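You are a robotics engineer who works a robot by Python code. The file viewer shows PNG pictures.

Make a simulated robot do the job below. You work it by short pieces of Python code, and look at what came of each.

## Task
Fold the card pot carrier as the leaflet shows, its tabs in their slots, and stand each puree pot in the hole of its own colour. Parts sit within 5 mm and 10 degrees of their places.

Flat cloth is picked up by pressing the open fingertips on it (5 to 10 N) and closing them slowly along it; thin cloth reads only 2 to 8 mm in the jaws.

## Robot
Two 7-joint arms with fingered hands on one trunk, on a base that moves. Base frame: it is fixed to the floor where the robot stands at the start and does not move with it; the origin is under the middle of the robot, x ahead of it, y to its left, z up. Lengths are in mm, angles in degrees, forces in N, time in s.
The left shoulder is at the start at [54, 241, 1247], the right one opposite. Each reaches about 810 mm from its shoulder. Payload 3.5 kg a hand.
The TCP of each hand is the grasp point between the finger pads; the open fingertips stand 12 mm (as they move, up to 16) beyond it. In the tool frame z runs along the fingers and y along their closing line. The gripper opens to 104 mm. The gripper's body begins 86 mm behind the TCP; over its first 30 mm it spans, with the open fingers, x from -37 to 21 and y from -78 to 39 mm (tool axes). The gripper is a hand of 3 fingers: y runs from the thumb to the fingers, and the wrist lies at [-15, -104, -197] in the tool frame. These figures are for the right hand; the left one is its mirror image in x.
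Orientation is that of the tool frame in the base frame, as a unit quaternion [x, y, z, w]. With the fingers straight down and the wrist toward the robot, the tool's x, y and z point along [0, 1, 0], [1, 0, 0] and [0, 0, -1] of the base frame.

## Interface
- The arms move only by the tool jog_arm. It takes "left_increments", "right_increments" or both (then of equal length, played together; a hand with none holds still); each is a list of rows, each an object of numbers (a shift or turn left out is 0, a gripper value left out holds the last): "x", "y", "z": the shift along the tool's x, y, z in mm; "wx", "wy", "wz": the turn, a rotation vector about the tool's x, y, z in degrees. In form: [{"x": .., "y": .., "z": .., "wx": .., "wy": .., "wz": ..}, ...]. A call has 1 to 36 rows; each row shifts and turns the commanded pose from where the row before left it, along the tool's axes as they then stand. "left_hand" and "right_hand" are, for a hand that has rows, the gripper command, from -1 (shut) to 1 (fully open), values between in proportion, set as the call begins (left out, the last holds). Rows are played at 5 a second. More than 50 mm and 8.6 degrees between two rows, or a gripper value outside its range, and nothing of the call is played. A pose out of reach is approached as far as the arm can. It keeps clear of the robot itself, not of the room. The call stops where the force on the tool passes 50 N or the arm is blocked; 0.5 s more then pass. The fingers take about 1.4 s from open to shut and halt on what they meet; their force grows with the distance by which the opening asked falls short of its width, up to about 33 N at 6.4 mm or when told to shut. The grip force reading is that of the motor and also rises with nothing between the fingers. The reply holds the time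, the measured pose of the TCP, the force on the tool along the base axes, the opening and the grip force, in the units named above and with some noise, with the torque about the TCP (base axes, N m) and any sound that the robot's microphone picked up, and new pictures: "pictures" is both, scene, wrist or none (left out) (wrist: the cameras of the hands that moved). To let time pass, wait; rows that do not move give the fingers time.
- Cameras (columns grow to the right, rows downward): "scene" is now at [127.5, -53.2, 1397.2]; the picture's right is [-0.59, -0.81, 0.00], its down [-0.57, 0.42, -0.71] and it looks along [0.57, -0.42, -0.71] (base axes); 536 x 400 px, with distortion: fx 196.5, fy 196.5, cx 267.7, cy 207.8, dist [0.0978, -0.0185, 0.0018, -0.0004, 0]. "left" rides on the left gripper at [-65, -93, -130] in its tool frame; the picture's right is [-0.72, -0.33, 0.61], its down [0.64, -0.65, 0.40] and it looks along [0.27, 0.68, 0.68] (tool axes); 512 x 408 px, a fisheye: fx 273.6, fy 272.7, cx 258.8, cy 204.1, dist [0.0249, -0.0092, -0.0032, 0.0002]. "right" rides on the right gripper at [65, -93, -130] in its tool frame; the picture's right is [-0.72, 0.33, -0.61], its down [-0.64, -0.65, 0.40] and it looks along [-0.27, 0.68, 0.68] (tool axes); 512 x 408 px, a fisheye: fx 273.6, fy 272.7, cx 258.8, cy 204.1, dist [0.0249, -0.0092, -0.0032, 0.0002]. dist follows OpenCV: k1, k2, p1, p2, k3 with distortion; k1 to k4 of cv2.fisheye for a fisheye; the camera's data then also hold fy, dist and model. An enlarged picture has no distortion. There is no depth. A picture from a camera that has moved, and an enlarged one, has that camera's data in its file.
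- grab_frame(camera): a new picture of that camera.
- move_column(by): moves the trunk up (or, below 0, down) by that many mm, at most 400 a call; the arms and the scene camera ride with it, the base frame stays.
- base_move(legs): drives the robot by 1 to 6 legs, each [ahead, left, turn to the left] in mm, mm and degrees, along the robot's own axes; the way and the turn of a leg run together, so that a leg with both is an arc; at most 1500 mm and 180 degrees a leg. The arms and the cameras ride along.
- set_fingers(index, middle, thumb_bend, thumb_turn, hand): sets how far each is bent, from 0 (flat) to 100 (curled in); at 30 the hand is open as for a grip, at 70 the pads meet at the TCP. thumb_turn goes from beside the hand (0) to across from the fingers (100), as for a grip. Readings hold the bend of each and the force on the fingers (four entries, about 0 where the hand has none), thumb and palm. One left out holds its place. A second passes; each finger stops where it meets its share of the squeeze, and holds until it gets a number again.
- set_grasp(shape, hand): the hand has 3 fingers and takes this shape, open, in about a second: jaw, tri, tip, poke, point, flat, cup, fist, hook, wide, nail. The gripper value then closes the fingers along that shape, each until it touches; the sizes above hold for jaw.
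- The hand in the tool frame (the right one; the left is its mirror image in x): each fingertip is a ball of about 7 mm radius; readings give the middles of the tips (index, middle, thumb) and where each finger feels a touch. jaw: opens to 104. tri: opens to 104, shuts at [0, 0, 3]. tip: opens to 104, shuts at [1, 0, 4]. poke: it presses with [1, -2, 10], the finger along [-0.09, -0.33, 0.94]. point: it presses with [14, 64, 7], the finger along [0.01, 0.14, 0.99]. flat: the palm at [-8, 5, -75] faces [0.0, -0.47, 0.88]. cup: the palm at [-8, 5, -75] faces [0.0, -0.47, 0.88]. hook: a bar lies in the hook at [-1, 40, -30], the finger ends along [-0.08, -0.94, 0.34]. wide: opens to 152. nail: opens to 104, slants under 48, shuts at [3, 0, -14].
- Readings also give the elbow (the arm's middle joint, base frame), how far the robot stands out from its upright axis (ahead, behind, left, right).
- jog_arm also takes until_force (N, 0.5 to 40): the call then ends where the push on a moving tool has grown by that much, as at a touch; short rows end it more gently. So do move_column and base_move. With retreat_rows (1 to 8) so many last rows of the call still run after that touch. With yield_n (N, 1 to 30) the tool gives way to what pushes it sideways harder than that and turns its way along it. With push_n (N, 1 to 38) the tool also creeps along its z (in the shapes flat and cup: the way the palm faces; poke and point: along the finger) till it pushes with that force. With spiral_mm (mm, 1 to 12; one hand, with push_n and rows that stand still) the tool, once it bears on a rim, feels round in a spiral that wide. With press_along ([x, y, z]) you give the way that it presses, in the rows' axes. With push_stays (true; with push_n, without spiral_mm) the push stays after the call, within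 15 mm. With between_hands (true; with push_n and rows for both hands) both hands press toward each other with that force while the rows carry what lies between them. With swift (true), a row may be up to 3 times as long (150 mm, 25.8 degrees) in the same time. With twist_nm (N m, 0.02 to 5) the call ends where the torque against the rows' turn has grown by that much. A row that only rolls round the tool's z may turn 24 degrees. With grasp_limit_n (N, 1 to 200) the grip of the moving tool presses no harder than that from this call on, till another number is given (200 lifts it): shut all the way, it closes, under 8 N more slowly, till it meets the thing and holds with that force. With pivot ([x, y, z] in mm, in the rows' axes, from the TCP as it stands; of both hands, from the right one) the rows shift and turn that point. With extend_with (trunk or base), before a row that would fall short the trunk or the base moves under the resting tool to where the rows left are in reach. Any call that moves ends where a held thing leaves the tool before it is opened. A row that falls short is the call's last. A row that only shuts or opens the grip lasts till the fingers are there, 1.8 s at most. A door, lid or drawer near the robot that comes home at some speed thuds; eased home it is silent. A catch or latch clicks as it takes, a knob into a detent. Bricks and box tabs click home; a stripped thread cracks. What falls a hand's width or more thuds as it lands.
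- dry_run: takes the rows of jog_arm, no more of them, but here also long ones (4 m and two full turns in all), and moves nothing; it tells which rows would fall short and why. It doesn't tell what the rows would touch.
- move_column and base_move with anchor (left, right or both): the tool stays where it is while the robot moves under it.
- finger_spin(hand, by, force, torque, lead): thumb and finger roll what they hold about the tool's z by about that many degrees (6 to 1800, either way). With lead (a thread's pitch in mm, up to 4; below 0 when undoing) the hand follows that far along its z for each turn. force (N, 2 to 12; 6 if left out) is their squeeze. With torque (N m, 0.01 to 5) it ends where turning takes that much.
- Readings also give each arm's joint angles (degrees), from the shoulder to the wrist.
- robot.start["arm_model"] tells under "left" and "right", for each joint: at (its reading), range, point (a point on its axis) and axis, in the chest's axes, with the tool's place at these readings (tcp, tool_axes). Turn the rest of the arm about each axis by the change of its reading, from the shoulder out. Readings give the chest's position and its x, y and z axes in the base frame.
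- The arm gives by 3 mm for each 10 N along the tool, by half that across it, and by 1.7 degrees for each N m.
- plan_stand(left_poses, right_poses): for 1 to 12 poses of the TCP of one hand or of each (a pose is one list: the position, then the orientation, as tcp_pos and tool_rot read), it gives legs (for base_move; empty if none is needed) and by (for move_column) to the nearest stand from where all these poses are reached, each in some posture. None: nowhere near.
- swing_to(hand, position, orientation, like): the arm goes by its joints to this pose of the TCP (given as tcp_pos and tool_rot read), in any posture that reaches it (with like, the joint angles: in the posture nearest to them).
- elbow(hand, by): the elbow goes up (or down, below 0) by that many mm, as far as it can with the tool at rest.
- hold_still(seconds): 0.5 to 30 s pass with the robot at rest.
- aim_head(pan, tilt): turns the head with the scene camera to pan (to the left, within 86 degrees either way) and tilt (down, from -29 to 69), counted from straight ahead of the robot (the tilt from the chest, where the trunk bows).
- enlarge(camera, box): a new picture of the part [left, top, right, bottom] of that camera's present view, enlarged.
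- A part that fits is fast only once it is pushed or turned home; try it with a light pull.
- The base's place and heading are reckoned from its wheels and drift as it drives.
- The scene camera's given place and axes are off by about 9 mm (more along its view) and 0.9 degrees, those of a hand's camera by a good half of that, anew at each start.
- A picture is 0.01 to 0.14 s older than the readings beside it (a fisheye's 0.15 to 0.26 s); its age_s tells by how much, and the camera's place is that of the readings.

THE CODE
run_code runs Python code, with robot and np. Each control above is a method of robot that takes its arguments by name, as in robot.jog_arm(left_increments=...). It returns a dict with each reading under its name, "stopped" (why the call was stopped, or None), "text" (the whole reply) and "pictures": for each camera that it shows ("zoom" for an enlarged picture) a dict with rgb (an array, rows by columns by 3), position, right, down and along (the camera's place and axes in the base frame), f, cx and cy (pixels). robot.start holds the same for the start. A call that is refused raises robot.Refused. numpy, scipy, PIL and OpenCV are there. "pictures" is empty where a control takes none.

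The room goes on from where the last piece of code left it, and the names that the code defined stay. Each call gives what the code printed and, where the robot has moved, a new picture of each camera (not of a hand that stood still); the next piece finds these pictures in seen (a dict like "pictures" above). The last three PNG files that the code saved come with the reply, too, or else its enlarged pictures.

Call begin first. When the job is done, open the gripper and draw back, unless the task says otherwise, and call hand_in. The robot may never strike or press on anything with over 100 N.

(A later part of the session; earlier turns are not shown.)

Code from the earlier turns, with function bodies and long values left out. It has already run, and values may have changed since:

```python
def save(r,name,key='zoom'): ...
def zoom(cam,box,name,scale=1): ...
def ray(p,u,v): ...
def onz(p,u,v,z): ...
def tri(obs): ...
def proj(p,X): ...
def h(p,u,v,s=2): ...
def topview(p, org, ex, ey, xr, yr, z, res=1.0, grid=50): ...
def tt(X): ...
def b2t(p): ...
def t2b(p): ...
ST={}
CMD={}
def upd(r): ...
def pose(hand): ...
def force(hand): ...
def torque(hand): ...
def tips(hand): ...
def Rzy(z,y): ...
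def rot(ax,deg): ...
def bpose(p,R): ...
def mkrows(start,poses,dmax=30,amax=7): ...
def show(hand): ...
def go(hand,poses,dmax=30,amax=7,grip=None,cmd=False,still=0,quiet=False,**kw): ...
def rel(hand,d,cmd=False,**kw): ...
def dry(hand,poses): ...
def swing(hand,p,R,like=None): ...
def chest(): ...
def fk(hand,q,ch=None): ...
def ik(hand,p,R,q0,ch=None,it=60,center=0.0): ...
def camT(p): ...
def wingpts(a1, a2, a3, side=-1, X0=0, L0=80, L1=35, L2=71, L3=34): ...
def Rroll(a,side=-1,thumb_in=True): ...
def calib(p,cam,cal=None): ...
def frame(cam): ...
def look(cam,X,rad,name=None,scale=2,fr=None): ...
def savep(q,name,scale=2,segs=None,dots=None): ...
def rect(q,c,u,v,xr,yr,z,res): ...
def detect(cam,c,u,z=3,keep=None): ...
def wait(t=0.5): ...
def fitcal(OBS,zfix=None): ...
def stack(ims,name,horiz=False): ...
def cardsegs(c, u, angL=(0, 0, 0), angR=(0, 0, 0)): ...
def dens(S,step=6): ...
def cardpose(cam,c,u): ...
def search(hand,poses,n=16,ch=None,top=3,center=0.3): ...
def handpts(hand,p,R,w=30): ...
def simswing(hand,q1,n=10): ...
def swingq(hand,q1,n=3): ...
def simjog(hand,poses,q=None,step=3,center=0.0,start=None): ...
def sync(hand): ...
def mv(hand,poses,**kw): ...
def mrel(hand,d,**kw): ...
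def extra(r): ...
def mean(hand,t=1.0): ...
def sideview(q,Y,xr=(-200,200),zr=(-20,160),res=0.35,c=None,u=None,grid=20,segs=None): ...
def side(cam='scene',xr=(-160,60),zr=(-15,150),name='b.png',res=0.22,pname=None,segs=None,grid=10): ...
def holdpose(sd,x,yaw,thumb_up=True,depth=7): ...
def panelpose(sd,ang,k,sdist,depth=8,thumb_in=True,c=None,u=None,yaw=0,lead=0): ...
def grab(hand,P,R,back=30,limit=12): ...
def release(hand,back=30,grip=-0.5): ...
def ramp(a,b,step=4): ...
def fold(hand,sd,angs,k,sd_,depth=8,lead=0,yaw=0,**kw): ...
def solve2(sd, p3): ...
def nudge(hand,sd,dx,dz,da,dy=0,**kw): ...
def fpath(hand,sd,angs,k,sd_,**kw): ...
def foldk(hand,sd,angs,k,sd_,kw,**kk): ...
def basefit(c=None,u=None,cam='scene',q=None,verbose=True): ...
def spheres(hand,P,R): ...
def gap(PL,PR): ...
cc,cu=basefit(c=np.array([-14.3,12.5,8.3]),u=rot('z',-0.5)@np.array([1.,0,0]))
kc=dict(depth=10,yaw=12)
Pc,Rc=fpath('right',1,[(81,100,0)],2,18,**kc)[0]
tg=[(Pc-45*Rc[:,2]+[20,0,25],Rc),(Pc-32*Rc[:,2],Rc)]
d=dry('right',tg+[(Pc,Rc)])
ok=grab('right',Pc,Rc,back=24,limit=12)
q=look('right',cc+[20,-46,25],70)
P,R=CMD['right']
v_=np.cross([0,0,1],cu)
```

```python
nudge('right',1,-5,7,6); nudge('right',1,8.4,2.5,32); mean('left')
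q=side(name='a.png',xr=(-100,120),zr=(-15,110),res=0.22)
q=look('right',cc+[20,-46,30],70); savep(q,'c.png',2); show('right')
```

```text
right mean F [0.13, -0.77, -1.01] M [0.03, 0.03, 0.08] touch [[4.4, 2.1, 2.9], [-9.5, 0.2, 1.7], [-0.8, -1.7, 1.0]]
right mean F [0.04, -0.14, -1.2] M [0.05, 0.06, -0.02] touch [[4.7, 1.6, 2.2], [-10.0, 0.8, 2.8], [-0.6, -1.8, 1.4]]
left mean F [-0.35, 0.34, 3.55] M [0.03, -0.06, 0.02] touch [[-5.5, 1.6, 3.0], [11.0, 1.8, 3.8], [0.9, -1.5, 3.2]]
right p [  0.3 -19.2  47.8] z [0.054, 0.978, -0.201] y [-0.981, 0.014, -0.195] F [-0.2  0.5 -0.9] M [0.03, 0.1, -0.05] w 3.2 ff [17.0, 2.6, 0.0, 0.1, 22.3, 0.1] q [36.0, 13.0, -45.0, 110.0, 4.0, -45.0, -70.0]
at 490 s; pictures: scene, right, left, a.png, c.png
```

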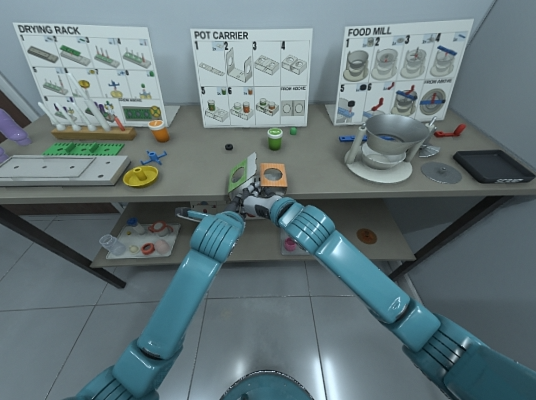

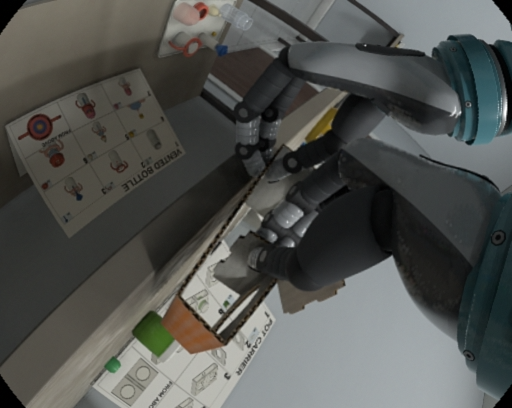

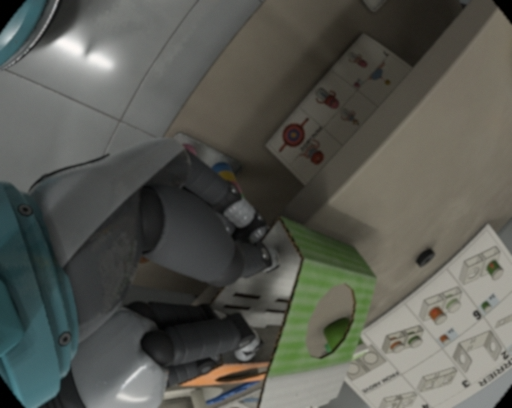

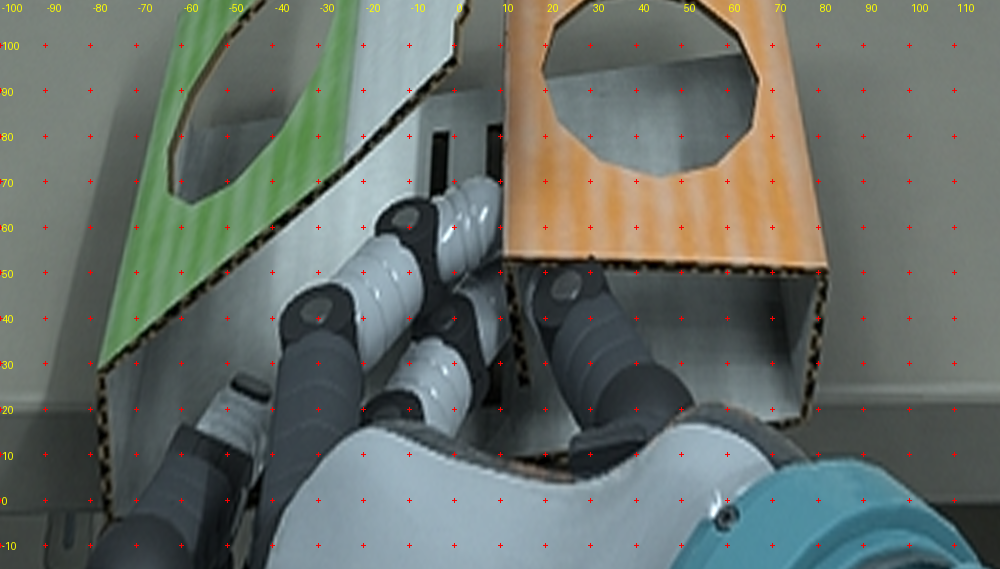

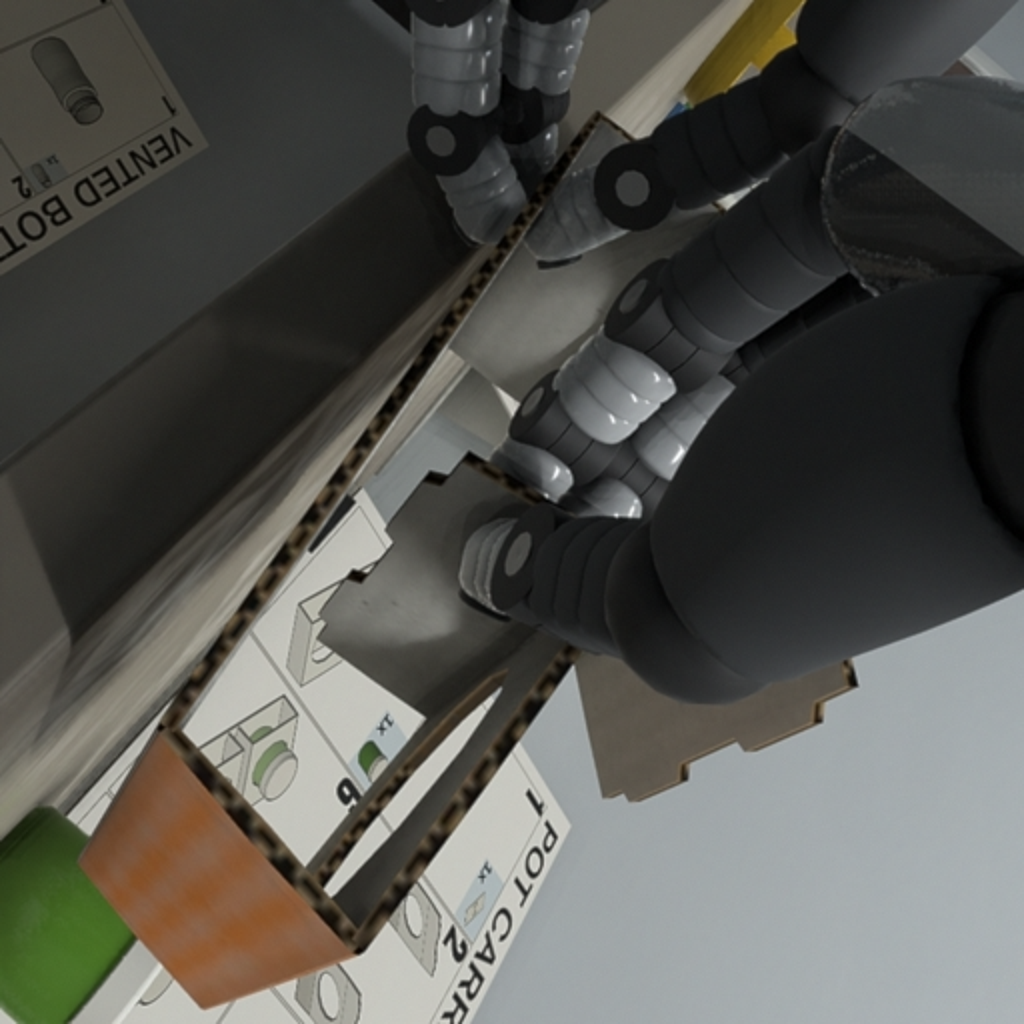

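```python
nudge('right',1,1.2,2.7,13); show('right')
nudge('right',1,1.3,2.7,12); show('right'); mean('left')
q=side(name='a.png',xr=(-100,120),zr=(-15,110),res=0.22)
q=look('right',cc+[20,-46,30],70); savep(q,'c.png',2)
q=side('right',name='b.png',xr=(-100,120),zr=(-15,110),res=0.22)
```

```text
right mean F [-0.0, 0.85, -2.24] M [0.13, 0.13, 0.0] touch [[4.7, 2.0, 3.3], [-10.4, 1.1, 1.8], [-1.1, -3.6, 0.3]]
right p [ -1.8 -20.8  50.9] z [0.101, 0.976, -0.19] y [-0.913, 0.016, -0.407] F [ 0.2  0.6 -2.1] M [0.13, 0.13, 0.0] w 3.1 ff [17.3, 2.2, 0.0, 0.0, 28.4, 0.1] q [41.0, 12.0, -49.0, 110.0, 2.0, -58.0, -74.0]
right mean F [-1.49, 0.58, -2.74] M [0.22, 0.23, 0.01] touch [[5.4, 1.7, 3.4], [-10.8, 1.2, 3.0], [-1.8, -6.1, -3.0]]
right p [  0.9 -20.9  53.5] z [0.137, 0.977, -0.161] y [-0.81, 0.017, -0.586] F [-1.   0.1 -3.8] M [0.22, 0.23, 0.01] w 1.3 ff [18.4, 2.6, 0.1, 0.0, 34.8, 0.1] q [46.0, 10.0, -53.0, 110.0, 1.0, -68.0, -79.0]
left mean F [-0.15, -0.49, 9.18] M [-0.04, -0.14, 0.0] touch [[-6.3, 1.7, 2.6], [10.3, -1.9, 1.9], [0.7, -3.5, 2.7]]
at 497 s; pictures: scene, right, left, a.png, c.png, b.png
```

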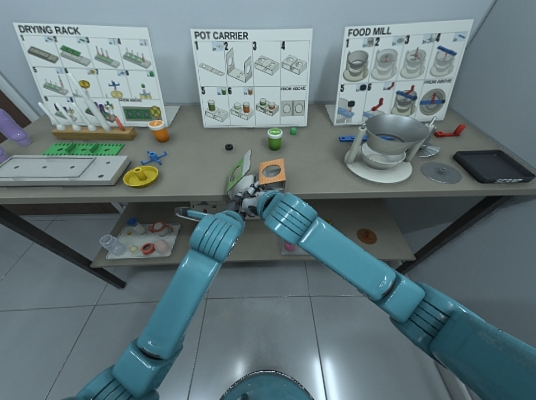

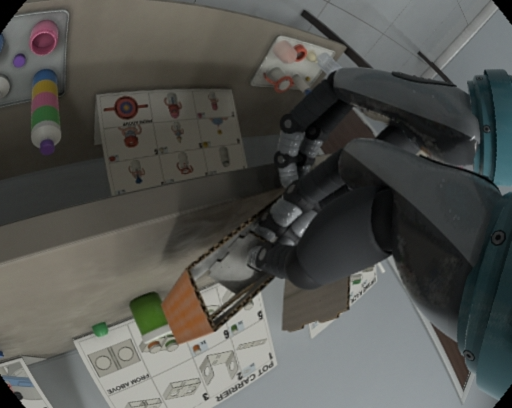

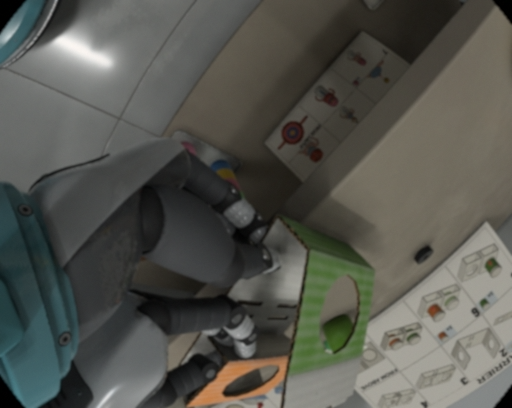

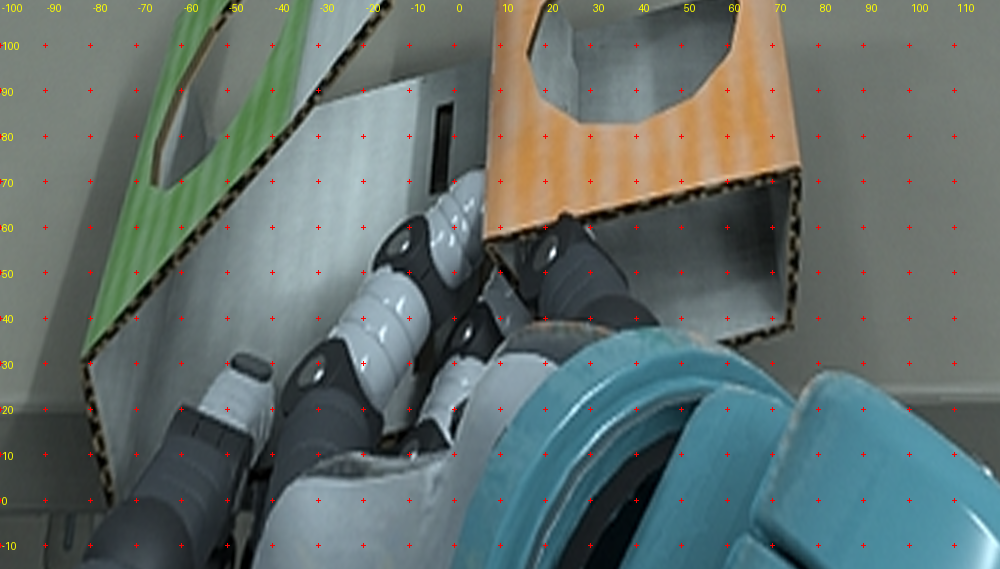

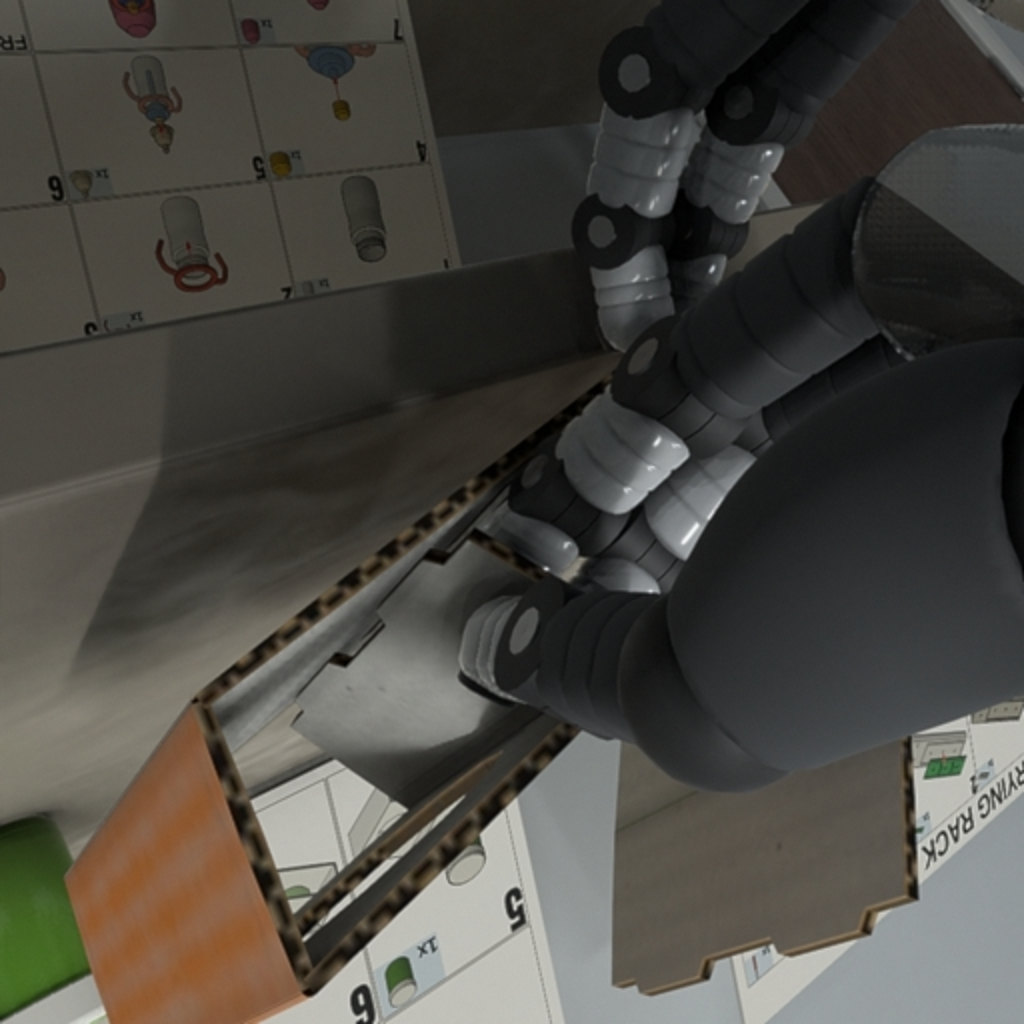

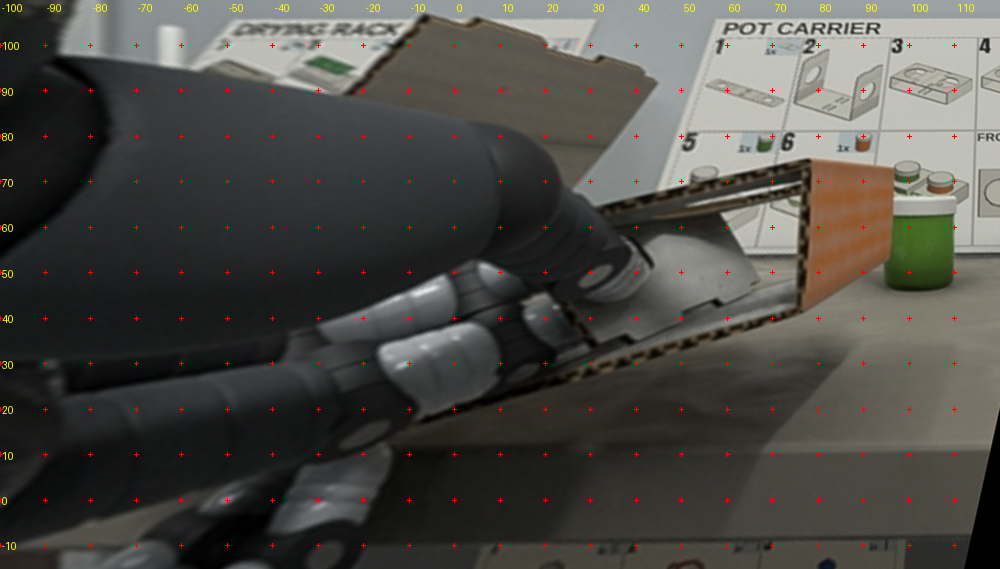

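```python
nudge('right',1,-2.5,-5.4,-25); mean('left')
nudge('right',1,-5,-6,-11); mean('left'); show('right')
q=side(name='a.png',xr=(-100,120),zr=(-15,110),res=0.22)
q=look('right',cc+[20,-46,20],60); savep(q,'c.png',2)
q=look('left',cc+[10,-20,10],50); savep(q,'b.png',2);
```

```text
right mean F [0.09, -0.64, -1.22] M [0.05, 0.09, 0.01] touch [[5.0, 1.9, 2.8], [-9.6, 1.8, 3.1], [0.0, -2.5, 0.7]]
left mean F [0.35, 1.16, 2.97] M [-0.02, -0.06, 0.0] touch [[-4.9, 2.3, 2.9], [11.0, 1.3, 2.8], [0.9, -0.9, 2.0]]
right mean F [0.6, -0.45, -0.66] M [0.02, 0.04, 0.03] touch [[6.2, 1.6, 3.5], [-10.1, 2.2, 3.2], [0.4, -1.3, 0.8]]
left mean F [-0.4, 0.5, 0.68] M [-0.05, -0.06, 0.03] touch [[-5.4, 1.9, 3.3], [11.0, 1.9, 4.2], [2.1, -0.5, 3.5]]
right p [ -5.9 -18.8  42.1] z [0.014, 0.978, -0.21] y [-1.0, 0.013, -0.007] F [ 0.3 -0.2  0. ] M [0.03, 0.03, 0.03] w 2.9 ff [15.2, 5.0, 0.1, 0.1, 20.8, 0.0] q [33.0, 12.0, -43.0, 108.0, 5.0, -34.0, -65.0]
at 506 s; pictures: scene, right, left, a.png, c.png, b.png
```

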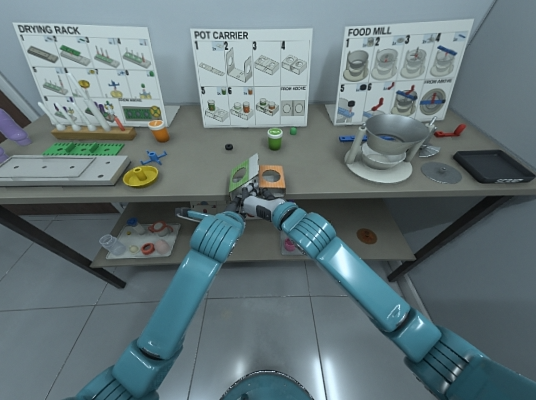

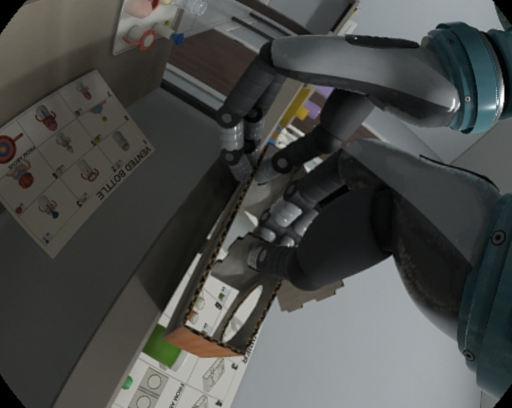

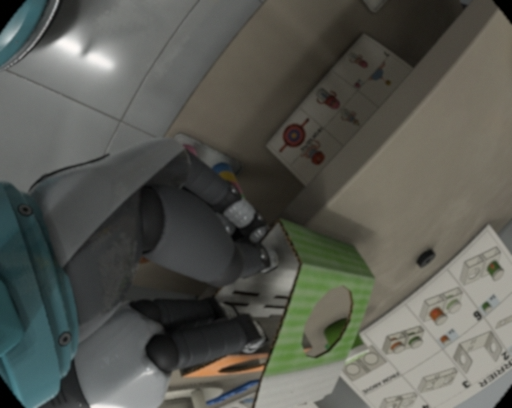

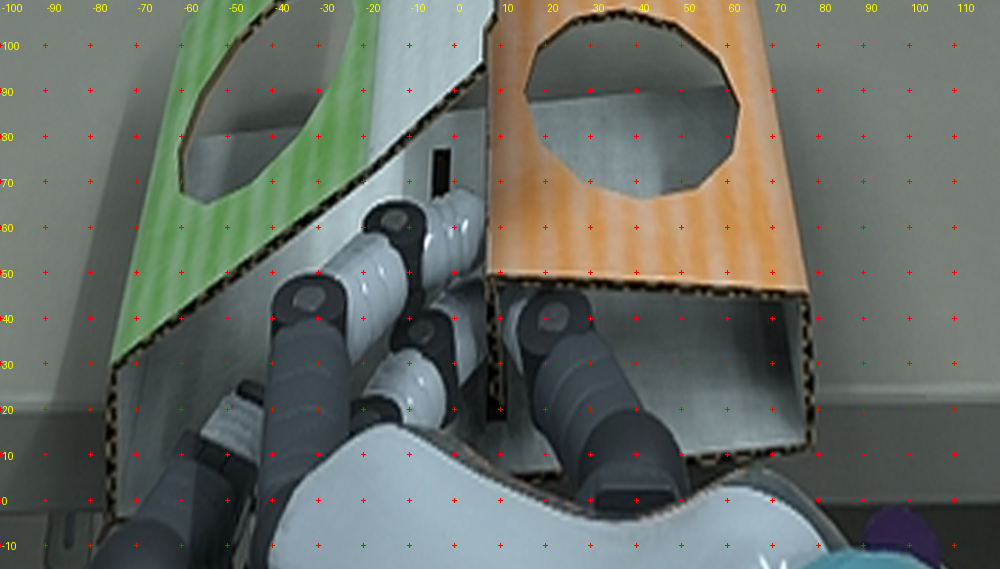

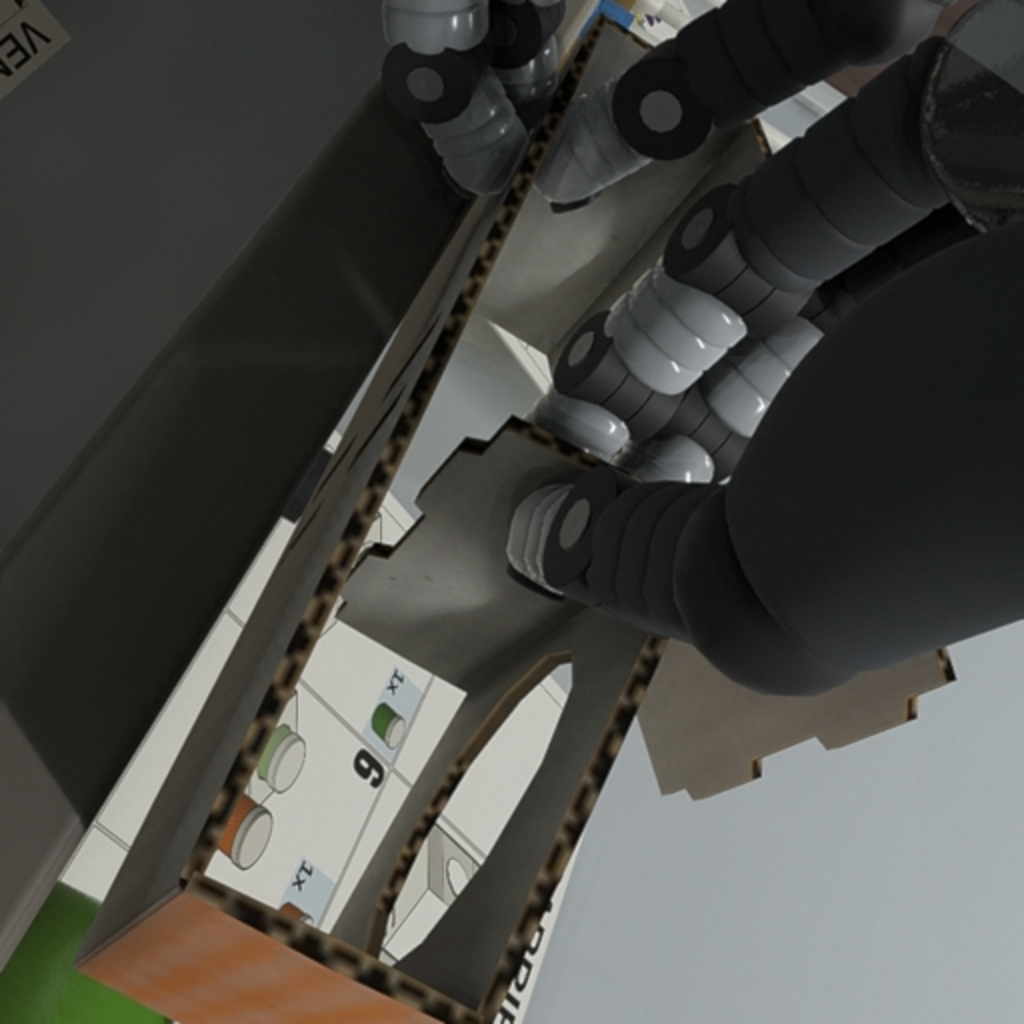

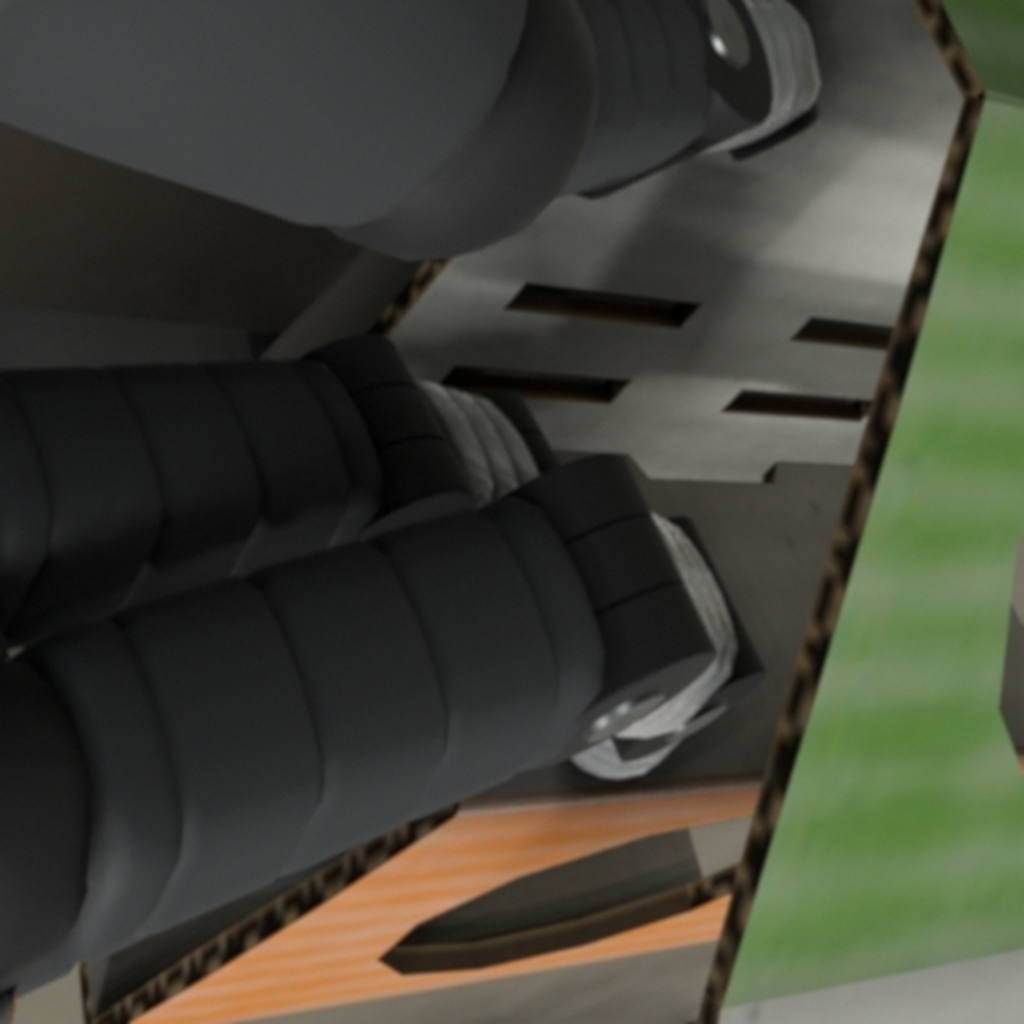

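```python
nudge('right',1,0,-6,0,dmax=1); mean('left')
def closeup(x=7):
    q=side(name='a.png',xr=(x-35,x+35),zr=(-10,50),res=0.08,grid=5)
    q=look('left',cc+x*cu+[0,-5,3],32); savep(q,'b.png',2)
    q=look('right',cc+x*cu+[0,-25,8],40); savep(q,'c.png',2)
closeup()
```

```text
right mean F [0.72, -0.28, -0.15] M [-0.0, 0.03, 0.02] touch [[5.9, 0.8, 3.1], [-10.3, 2.3, 3.6], [1.1, -0.7, 2.2]]
left mean F [-0.12, 0.44, -0.09] M [-0.03, -0.07, 0.02] touch [[-5.3, 1.7, 2.6], [11.2, 2.2, 3.0], [1.5, -0.6, 3.1]]
at 509 s; pictures: scene, right, left, a.png, b.png, c.png
```

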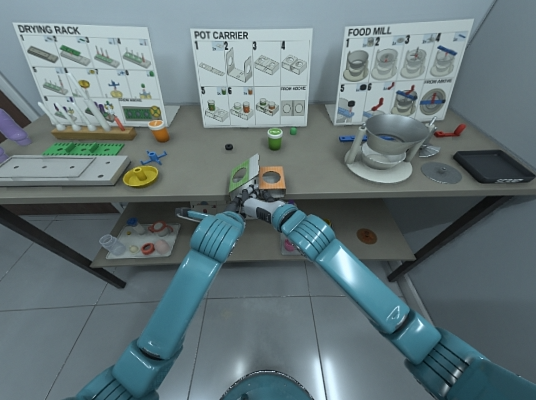

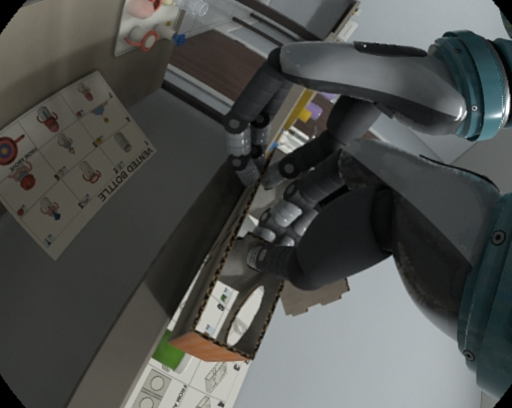

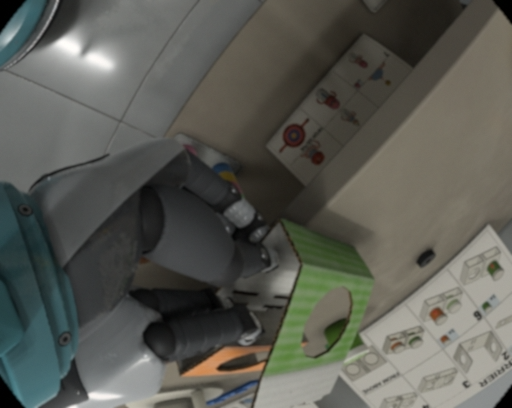

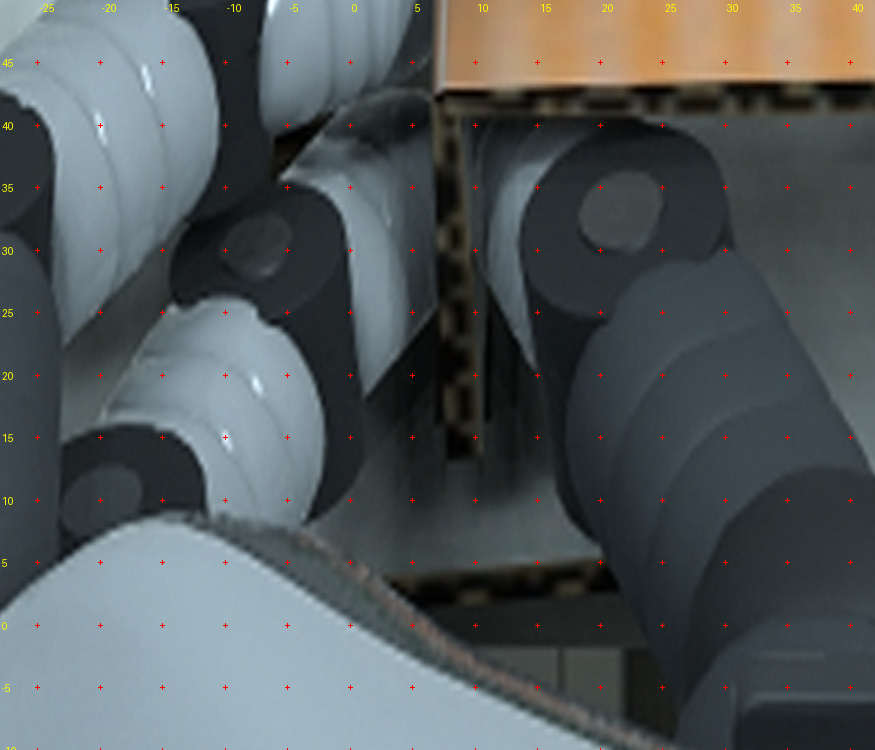

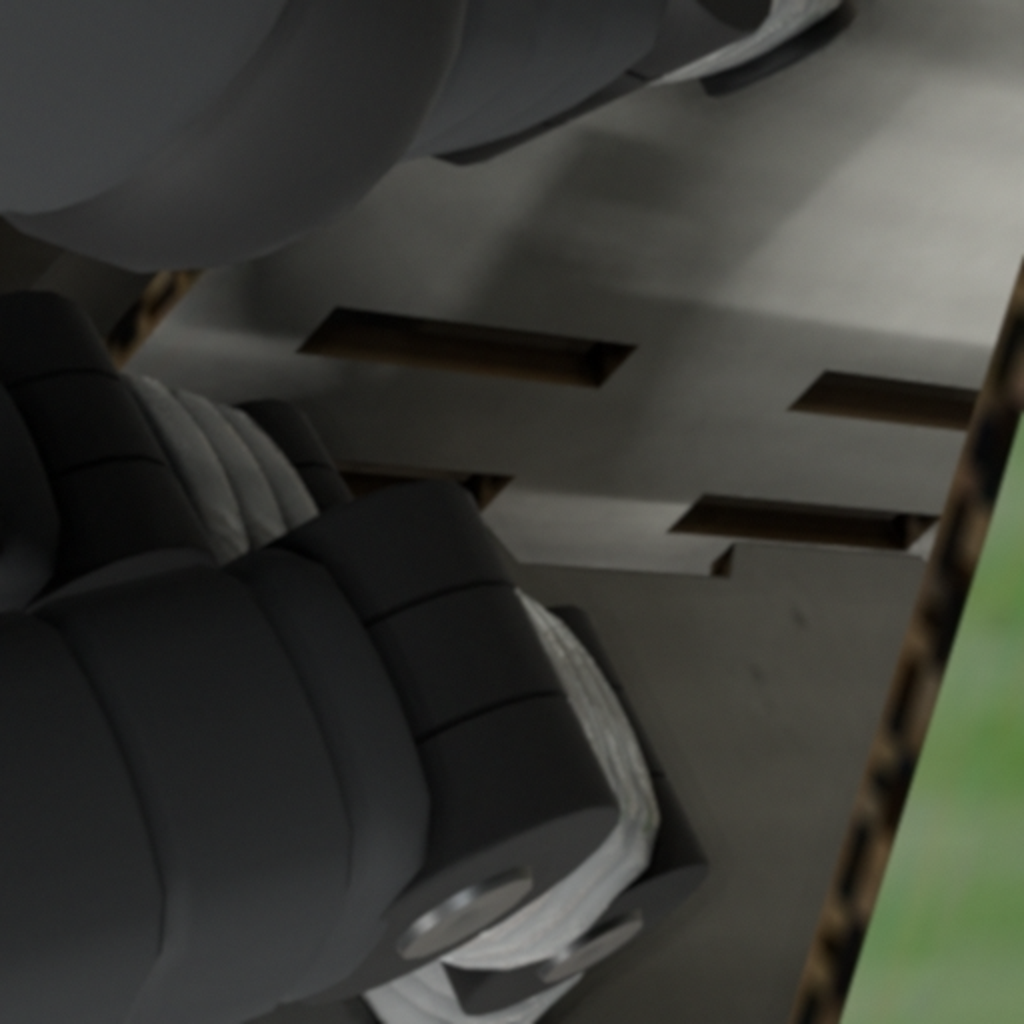

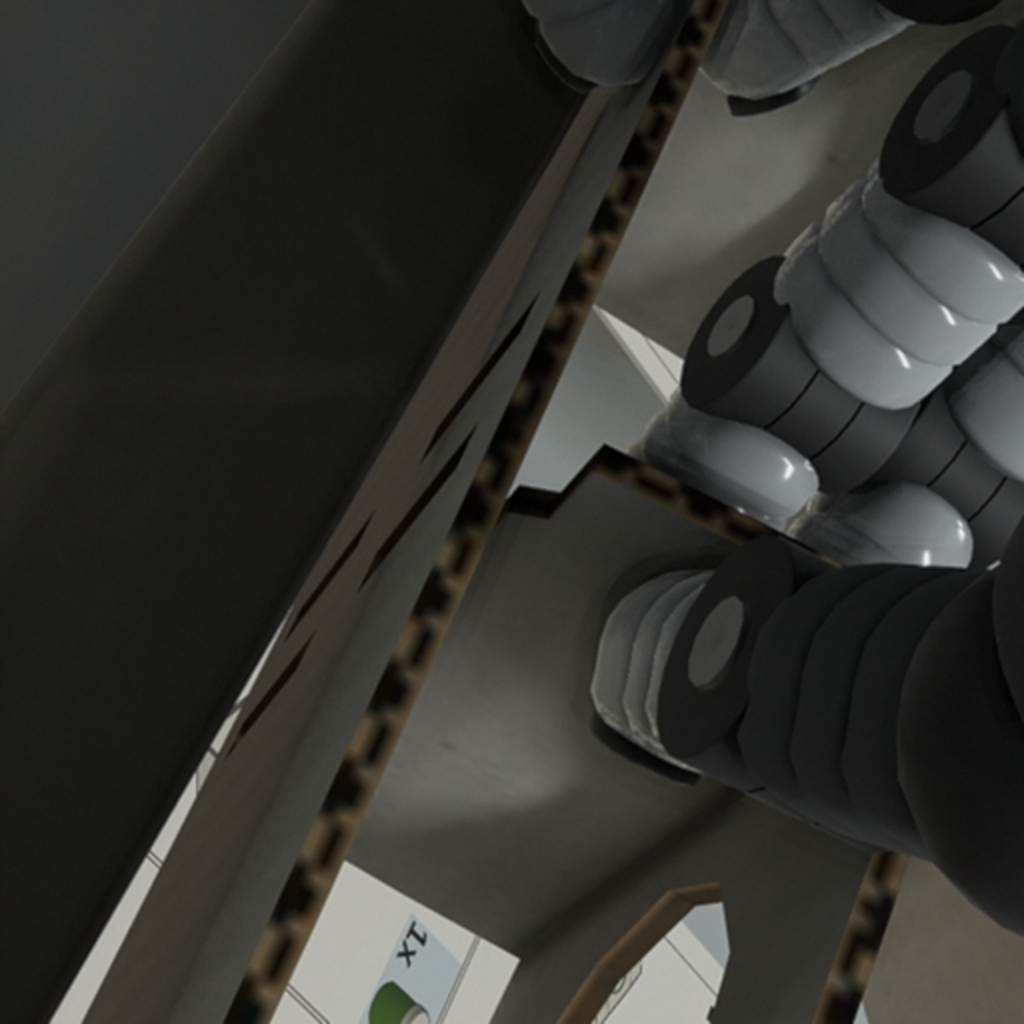

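```python
r=nudge('right',1,0,-3.5,0,dmax=0.5); mean('left')
r=nudge('right',1,0,-3.5,0,dmax=0.5,until_force=5); mean('left'); print(r['text'][-600:])
closeup()
```

```text
right mean F [0.28, -0.03, -0.06] M [0.0, 0.02, 0.01] touch [[4.9, 1.0, 2.8], [-9.0, 1.2, 3.2], [1.0, -1.6, 1.9]]
left mean F [-0.27, -0.23, 0.17] M [-0.01, -0.02, 0.02] touch [[-5.0, 2.5, 3.0], [9.5, 2.3, 2.7], [0.8, -0.3, 3.4]]
  > heard: click, click
right mean F [1.52, -0.46, 0.68] M [0.01, 0.03, 0.0] touch [[5.6, 1.4, 2.6], [-9.9, 2.0, 2.5], [0.8, -1.8, 2.6]]
left mean F [-1.15, 0.0, -0.78] M [-0.05, -0.02, -0.01] touch [[-7.6, 1.8, 2.6], [10.1, 1.7, 2.9], [-0.3, -1.7, 2.9]]
ps: [[5.2, 6.0, 2.9], [-10.0, 6.9, 3.8], [0.8, -6.8, 1.8]]
right_touch: [[5.4, 0.6, 3.3], [-9.5, 0.4, 3.6], [1.3, -2.2, 1.9]]
right_joint angles: [31.5, 12.2, -43.0, 106.0, 3.8, -32.0, -64.7]
right_elbow: [-84.3, -496.0, 826.4]
right joints allow a turn about the tool's z of: [40.0, -90.0]
trunk travel left (down, up): [-202.0, 552.0]
robot x, y, heading: [-157.9, -145.0, -24.8]
stands out: [607.0, 240.0, 301.0, 351.0]
chest position: [-85.0, -178.0, 1107.5]
chest axes: [[0.8856, -0.4095, -0.2191], [0.4197, 0.9077, 0.0], [0.1989, -0.092, 0.9757]]
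head pan, tilt: [0.1, 50.0]
heard: click, click
at 516 s; pictures: scene, right, a.png, b.png, c.png
```

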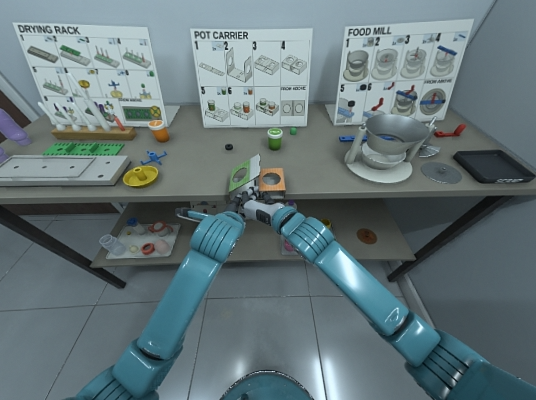

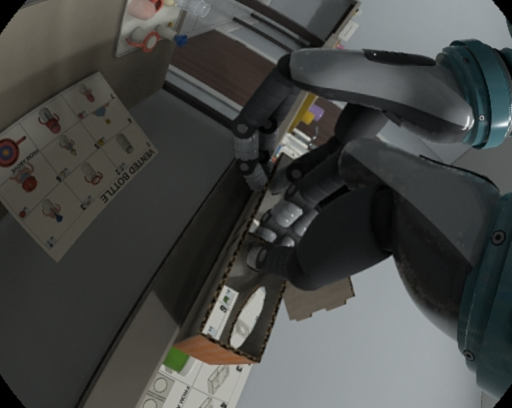

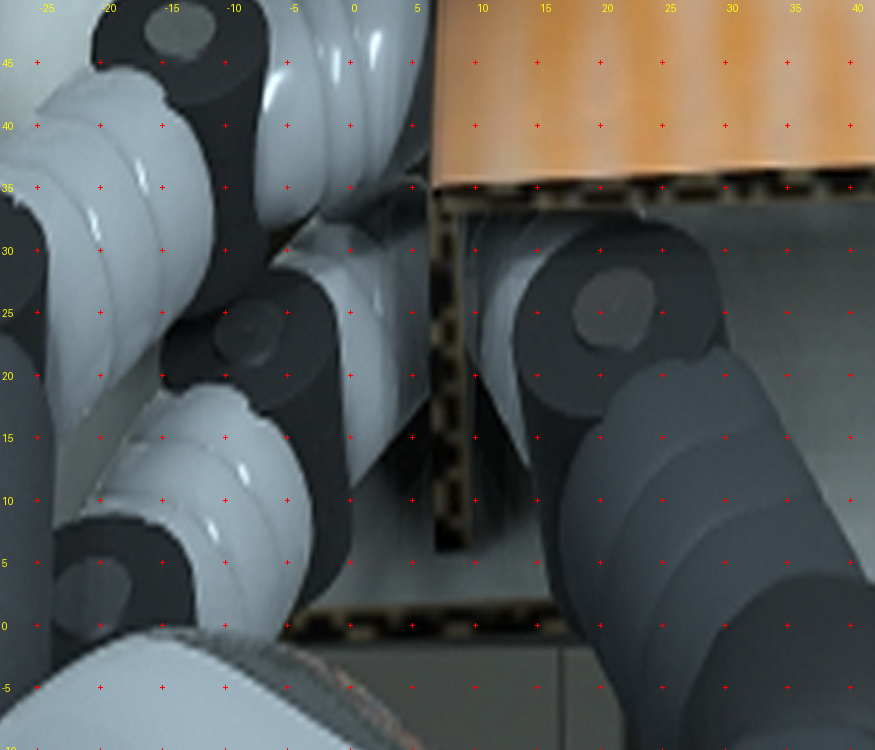

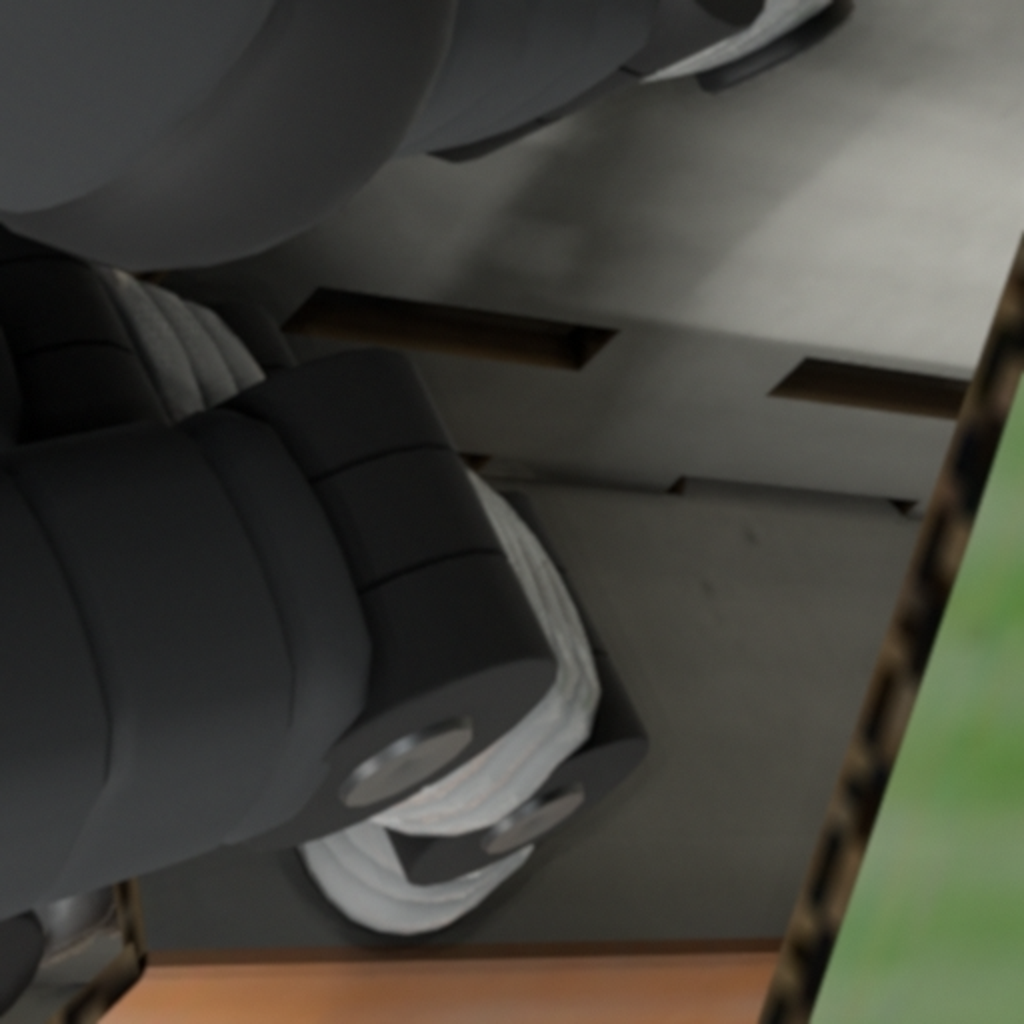

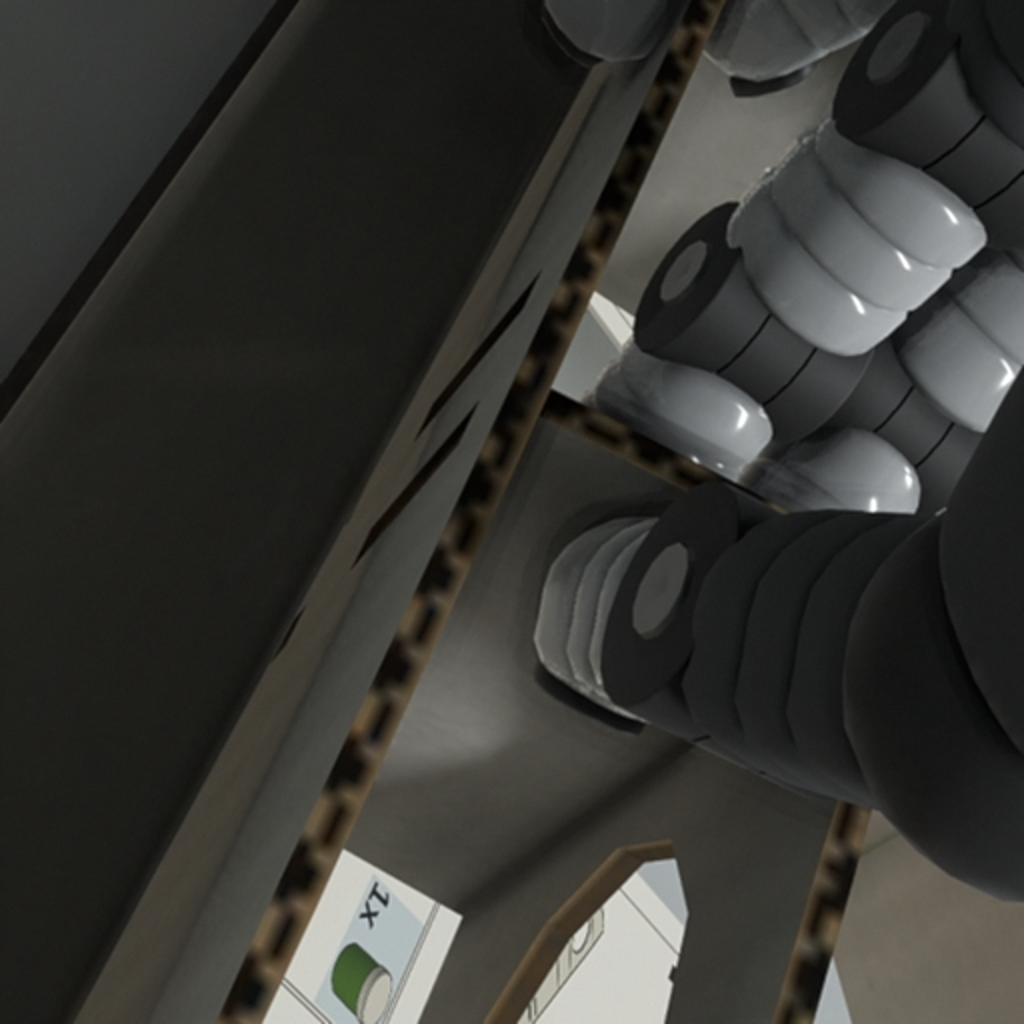

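```python
r=nudge('right',1,0.7,-2,0,dmax=0.5); mean('left')
r=mv('right',[CMD['right']],grip=-0.72,still=6); mean('right')
r=mrel('right',[2,-12,-0.5],dmax=1.5,until_force=3); r=mrel('right',[3,-25,0],dmax=4)
r=mrel('right',[70,-10,10],dmax=10)
r=mv('left',[CMD['left']],grip=-1,grasp_limit_n=14,still=4); mean('left')
cc,cu=basefit()
q=side(name='a.png',xr=(-100,120),zr=(-15,110),res=0.22)
q=look('left',cc+[10,-10,10],55); savep(q,'b.png',2)
q=look('right',cc+[20,-30,20],70); savep(q,'c.png',2);
```

```text
> heard: click, click
right mean F [1.0, -0.54, 0.98] M [0.01, 0.03, 0.01] touch [[6.7, 1.6, 3.4], [-9.7, 2.5, 3.1], [0.9, -1.1, 1.1]]
left mean F [-1.28, 0.71, -0.9] M [0.0, 0.0, 0.0] touch [[-6.6, 2.1, 2.7], [11.0, 2.6, 3.1], [-0.2, 0.2, 2.1]]
right p [ -7.1 -18.3  26. ] z [0.015, 0.977, -0.211] y [-1.0, 0.013, -0.01] F [-0.4 -0.8 -0.4] M [0.0, 0.0, 0.01] w 14.5 ff [0.0, 0.0, 0.1, 0.0, 0.0, 0.0] q [31.0, 12.0, -43.0, 106.0, 4.0, -32.0, -65.0]
right mean F [-0.14, -0.04, -0.15] M [-0.01, -0.01, -0.01] touch None
right p [ -3.6 -31.4  25.7] z [0.015, 0.977, -0.211] y [-1.0, 0.013, -0.01] F [ 0.5  0.2 -0.1] M [0.03, -0.01, -0.03] w 14.5 ff [0.1, 0.0, 0.0, 0.0, 0.1, 0.0] q [29.0, 13.0, -43.0, 108.0, 3.0, -32.0, -64.0]
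right p [ -2.2 -55.   25.6] z [0.015, 0.977, -0.211] y [-1.0, 0.013, -0.01] F [0.8 0.2 0. ] M [0.01, 0.0, 0.01] w 14.5 ff [0.0, 0.0, 0.1, 0.0, 0.0, 0.0] q [25.0, 14.0, -43.0, 113.0, 0.0, -34.0, -64.0]
right p [ 69.8 -66.1  38.1] z [0.013, 0.977, -0.212] y [-1.0, 0.011, -0.008] F [-0.7  0.1  0. ] M [0.02, -0.04, 0.02] w 14.5 ff [0.1, 0.0, 0.0, 0.1, 0.0, 0.1] q [23.0, 27.0, -38.0, 122.0, 10.0, -32.0, -64.0]
left p [-65.3 -25.5   8.6] z [0.155, 0.988, -0.012] y [0.002, -0.012, -1.0] F [-0.2  0.2 -0.1] M [-0.0, 0.01, -0.01] w 0.4 ff [8.4, 4.9, 0.1, 0.1, 13.3, 0.1] q [22.0, -2.0, -30.0, 112.0, 164.0, 72.0, 22.0]
left mean F [-0.26, -0.15, -0.16] M [-0.01, 0.03, 0.01] touch [[-6.5, 1.3, 2.8], [11.6, 2.1, 3.1], [0.9, -2.0, 3.1]]
base [-14.5  13.7   8.3] yaw -0.74 slots [-0.3  0.4] edge pts 97 span 153.0
at 531 s; pictures: scene, right, left, a.png, b.png, c.png
```

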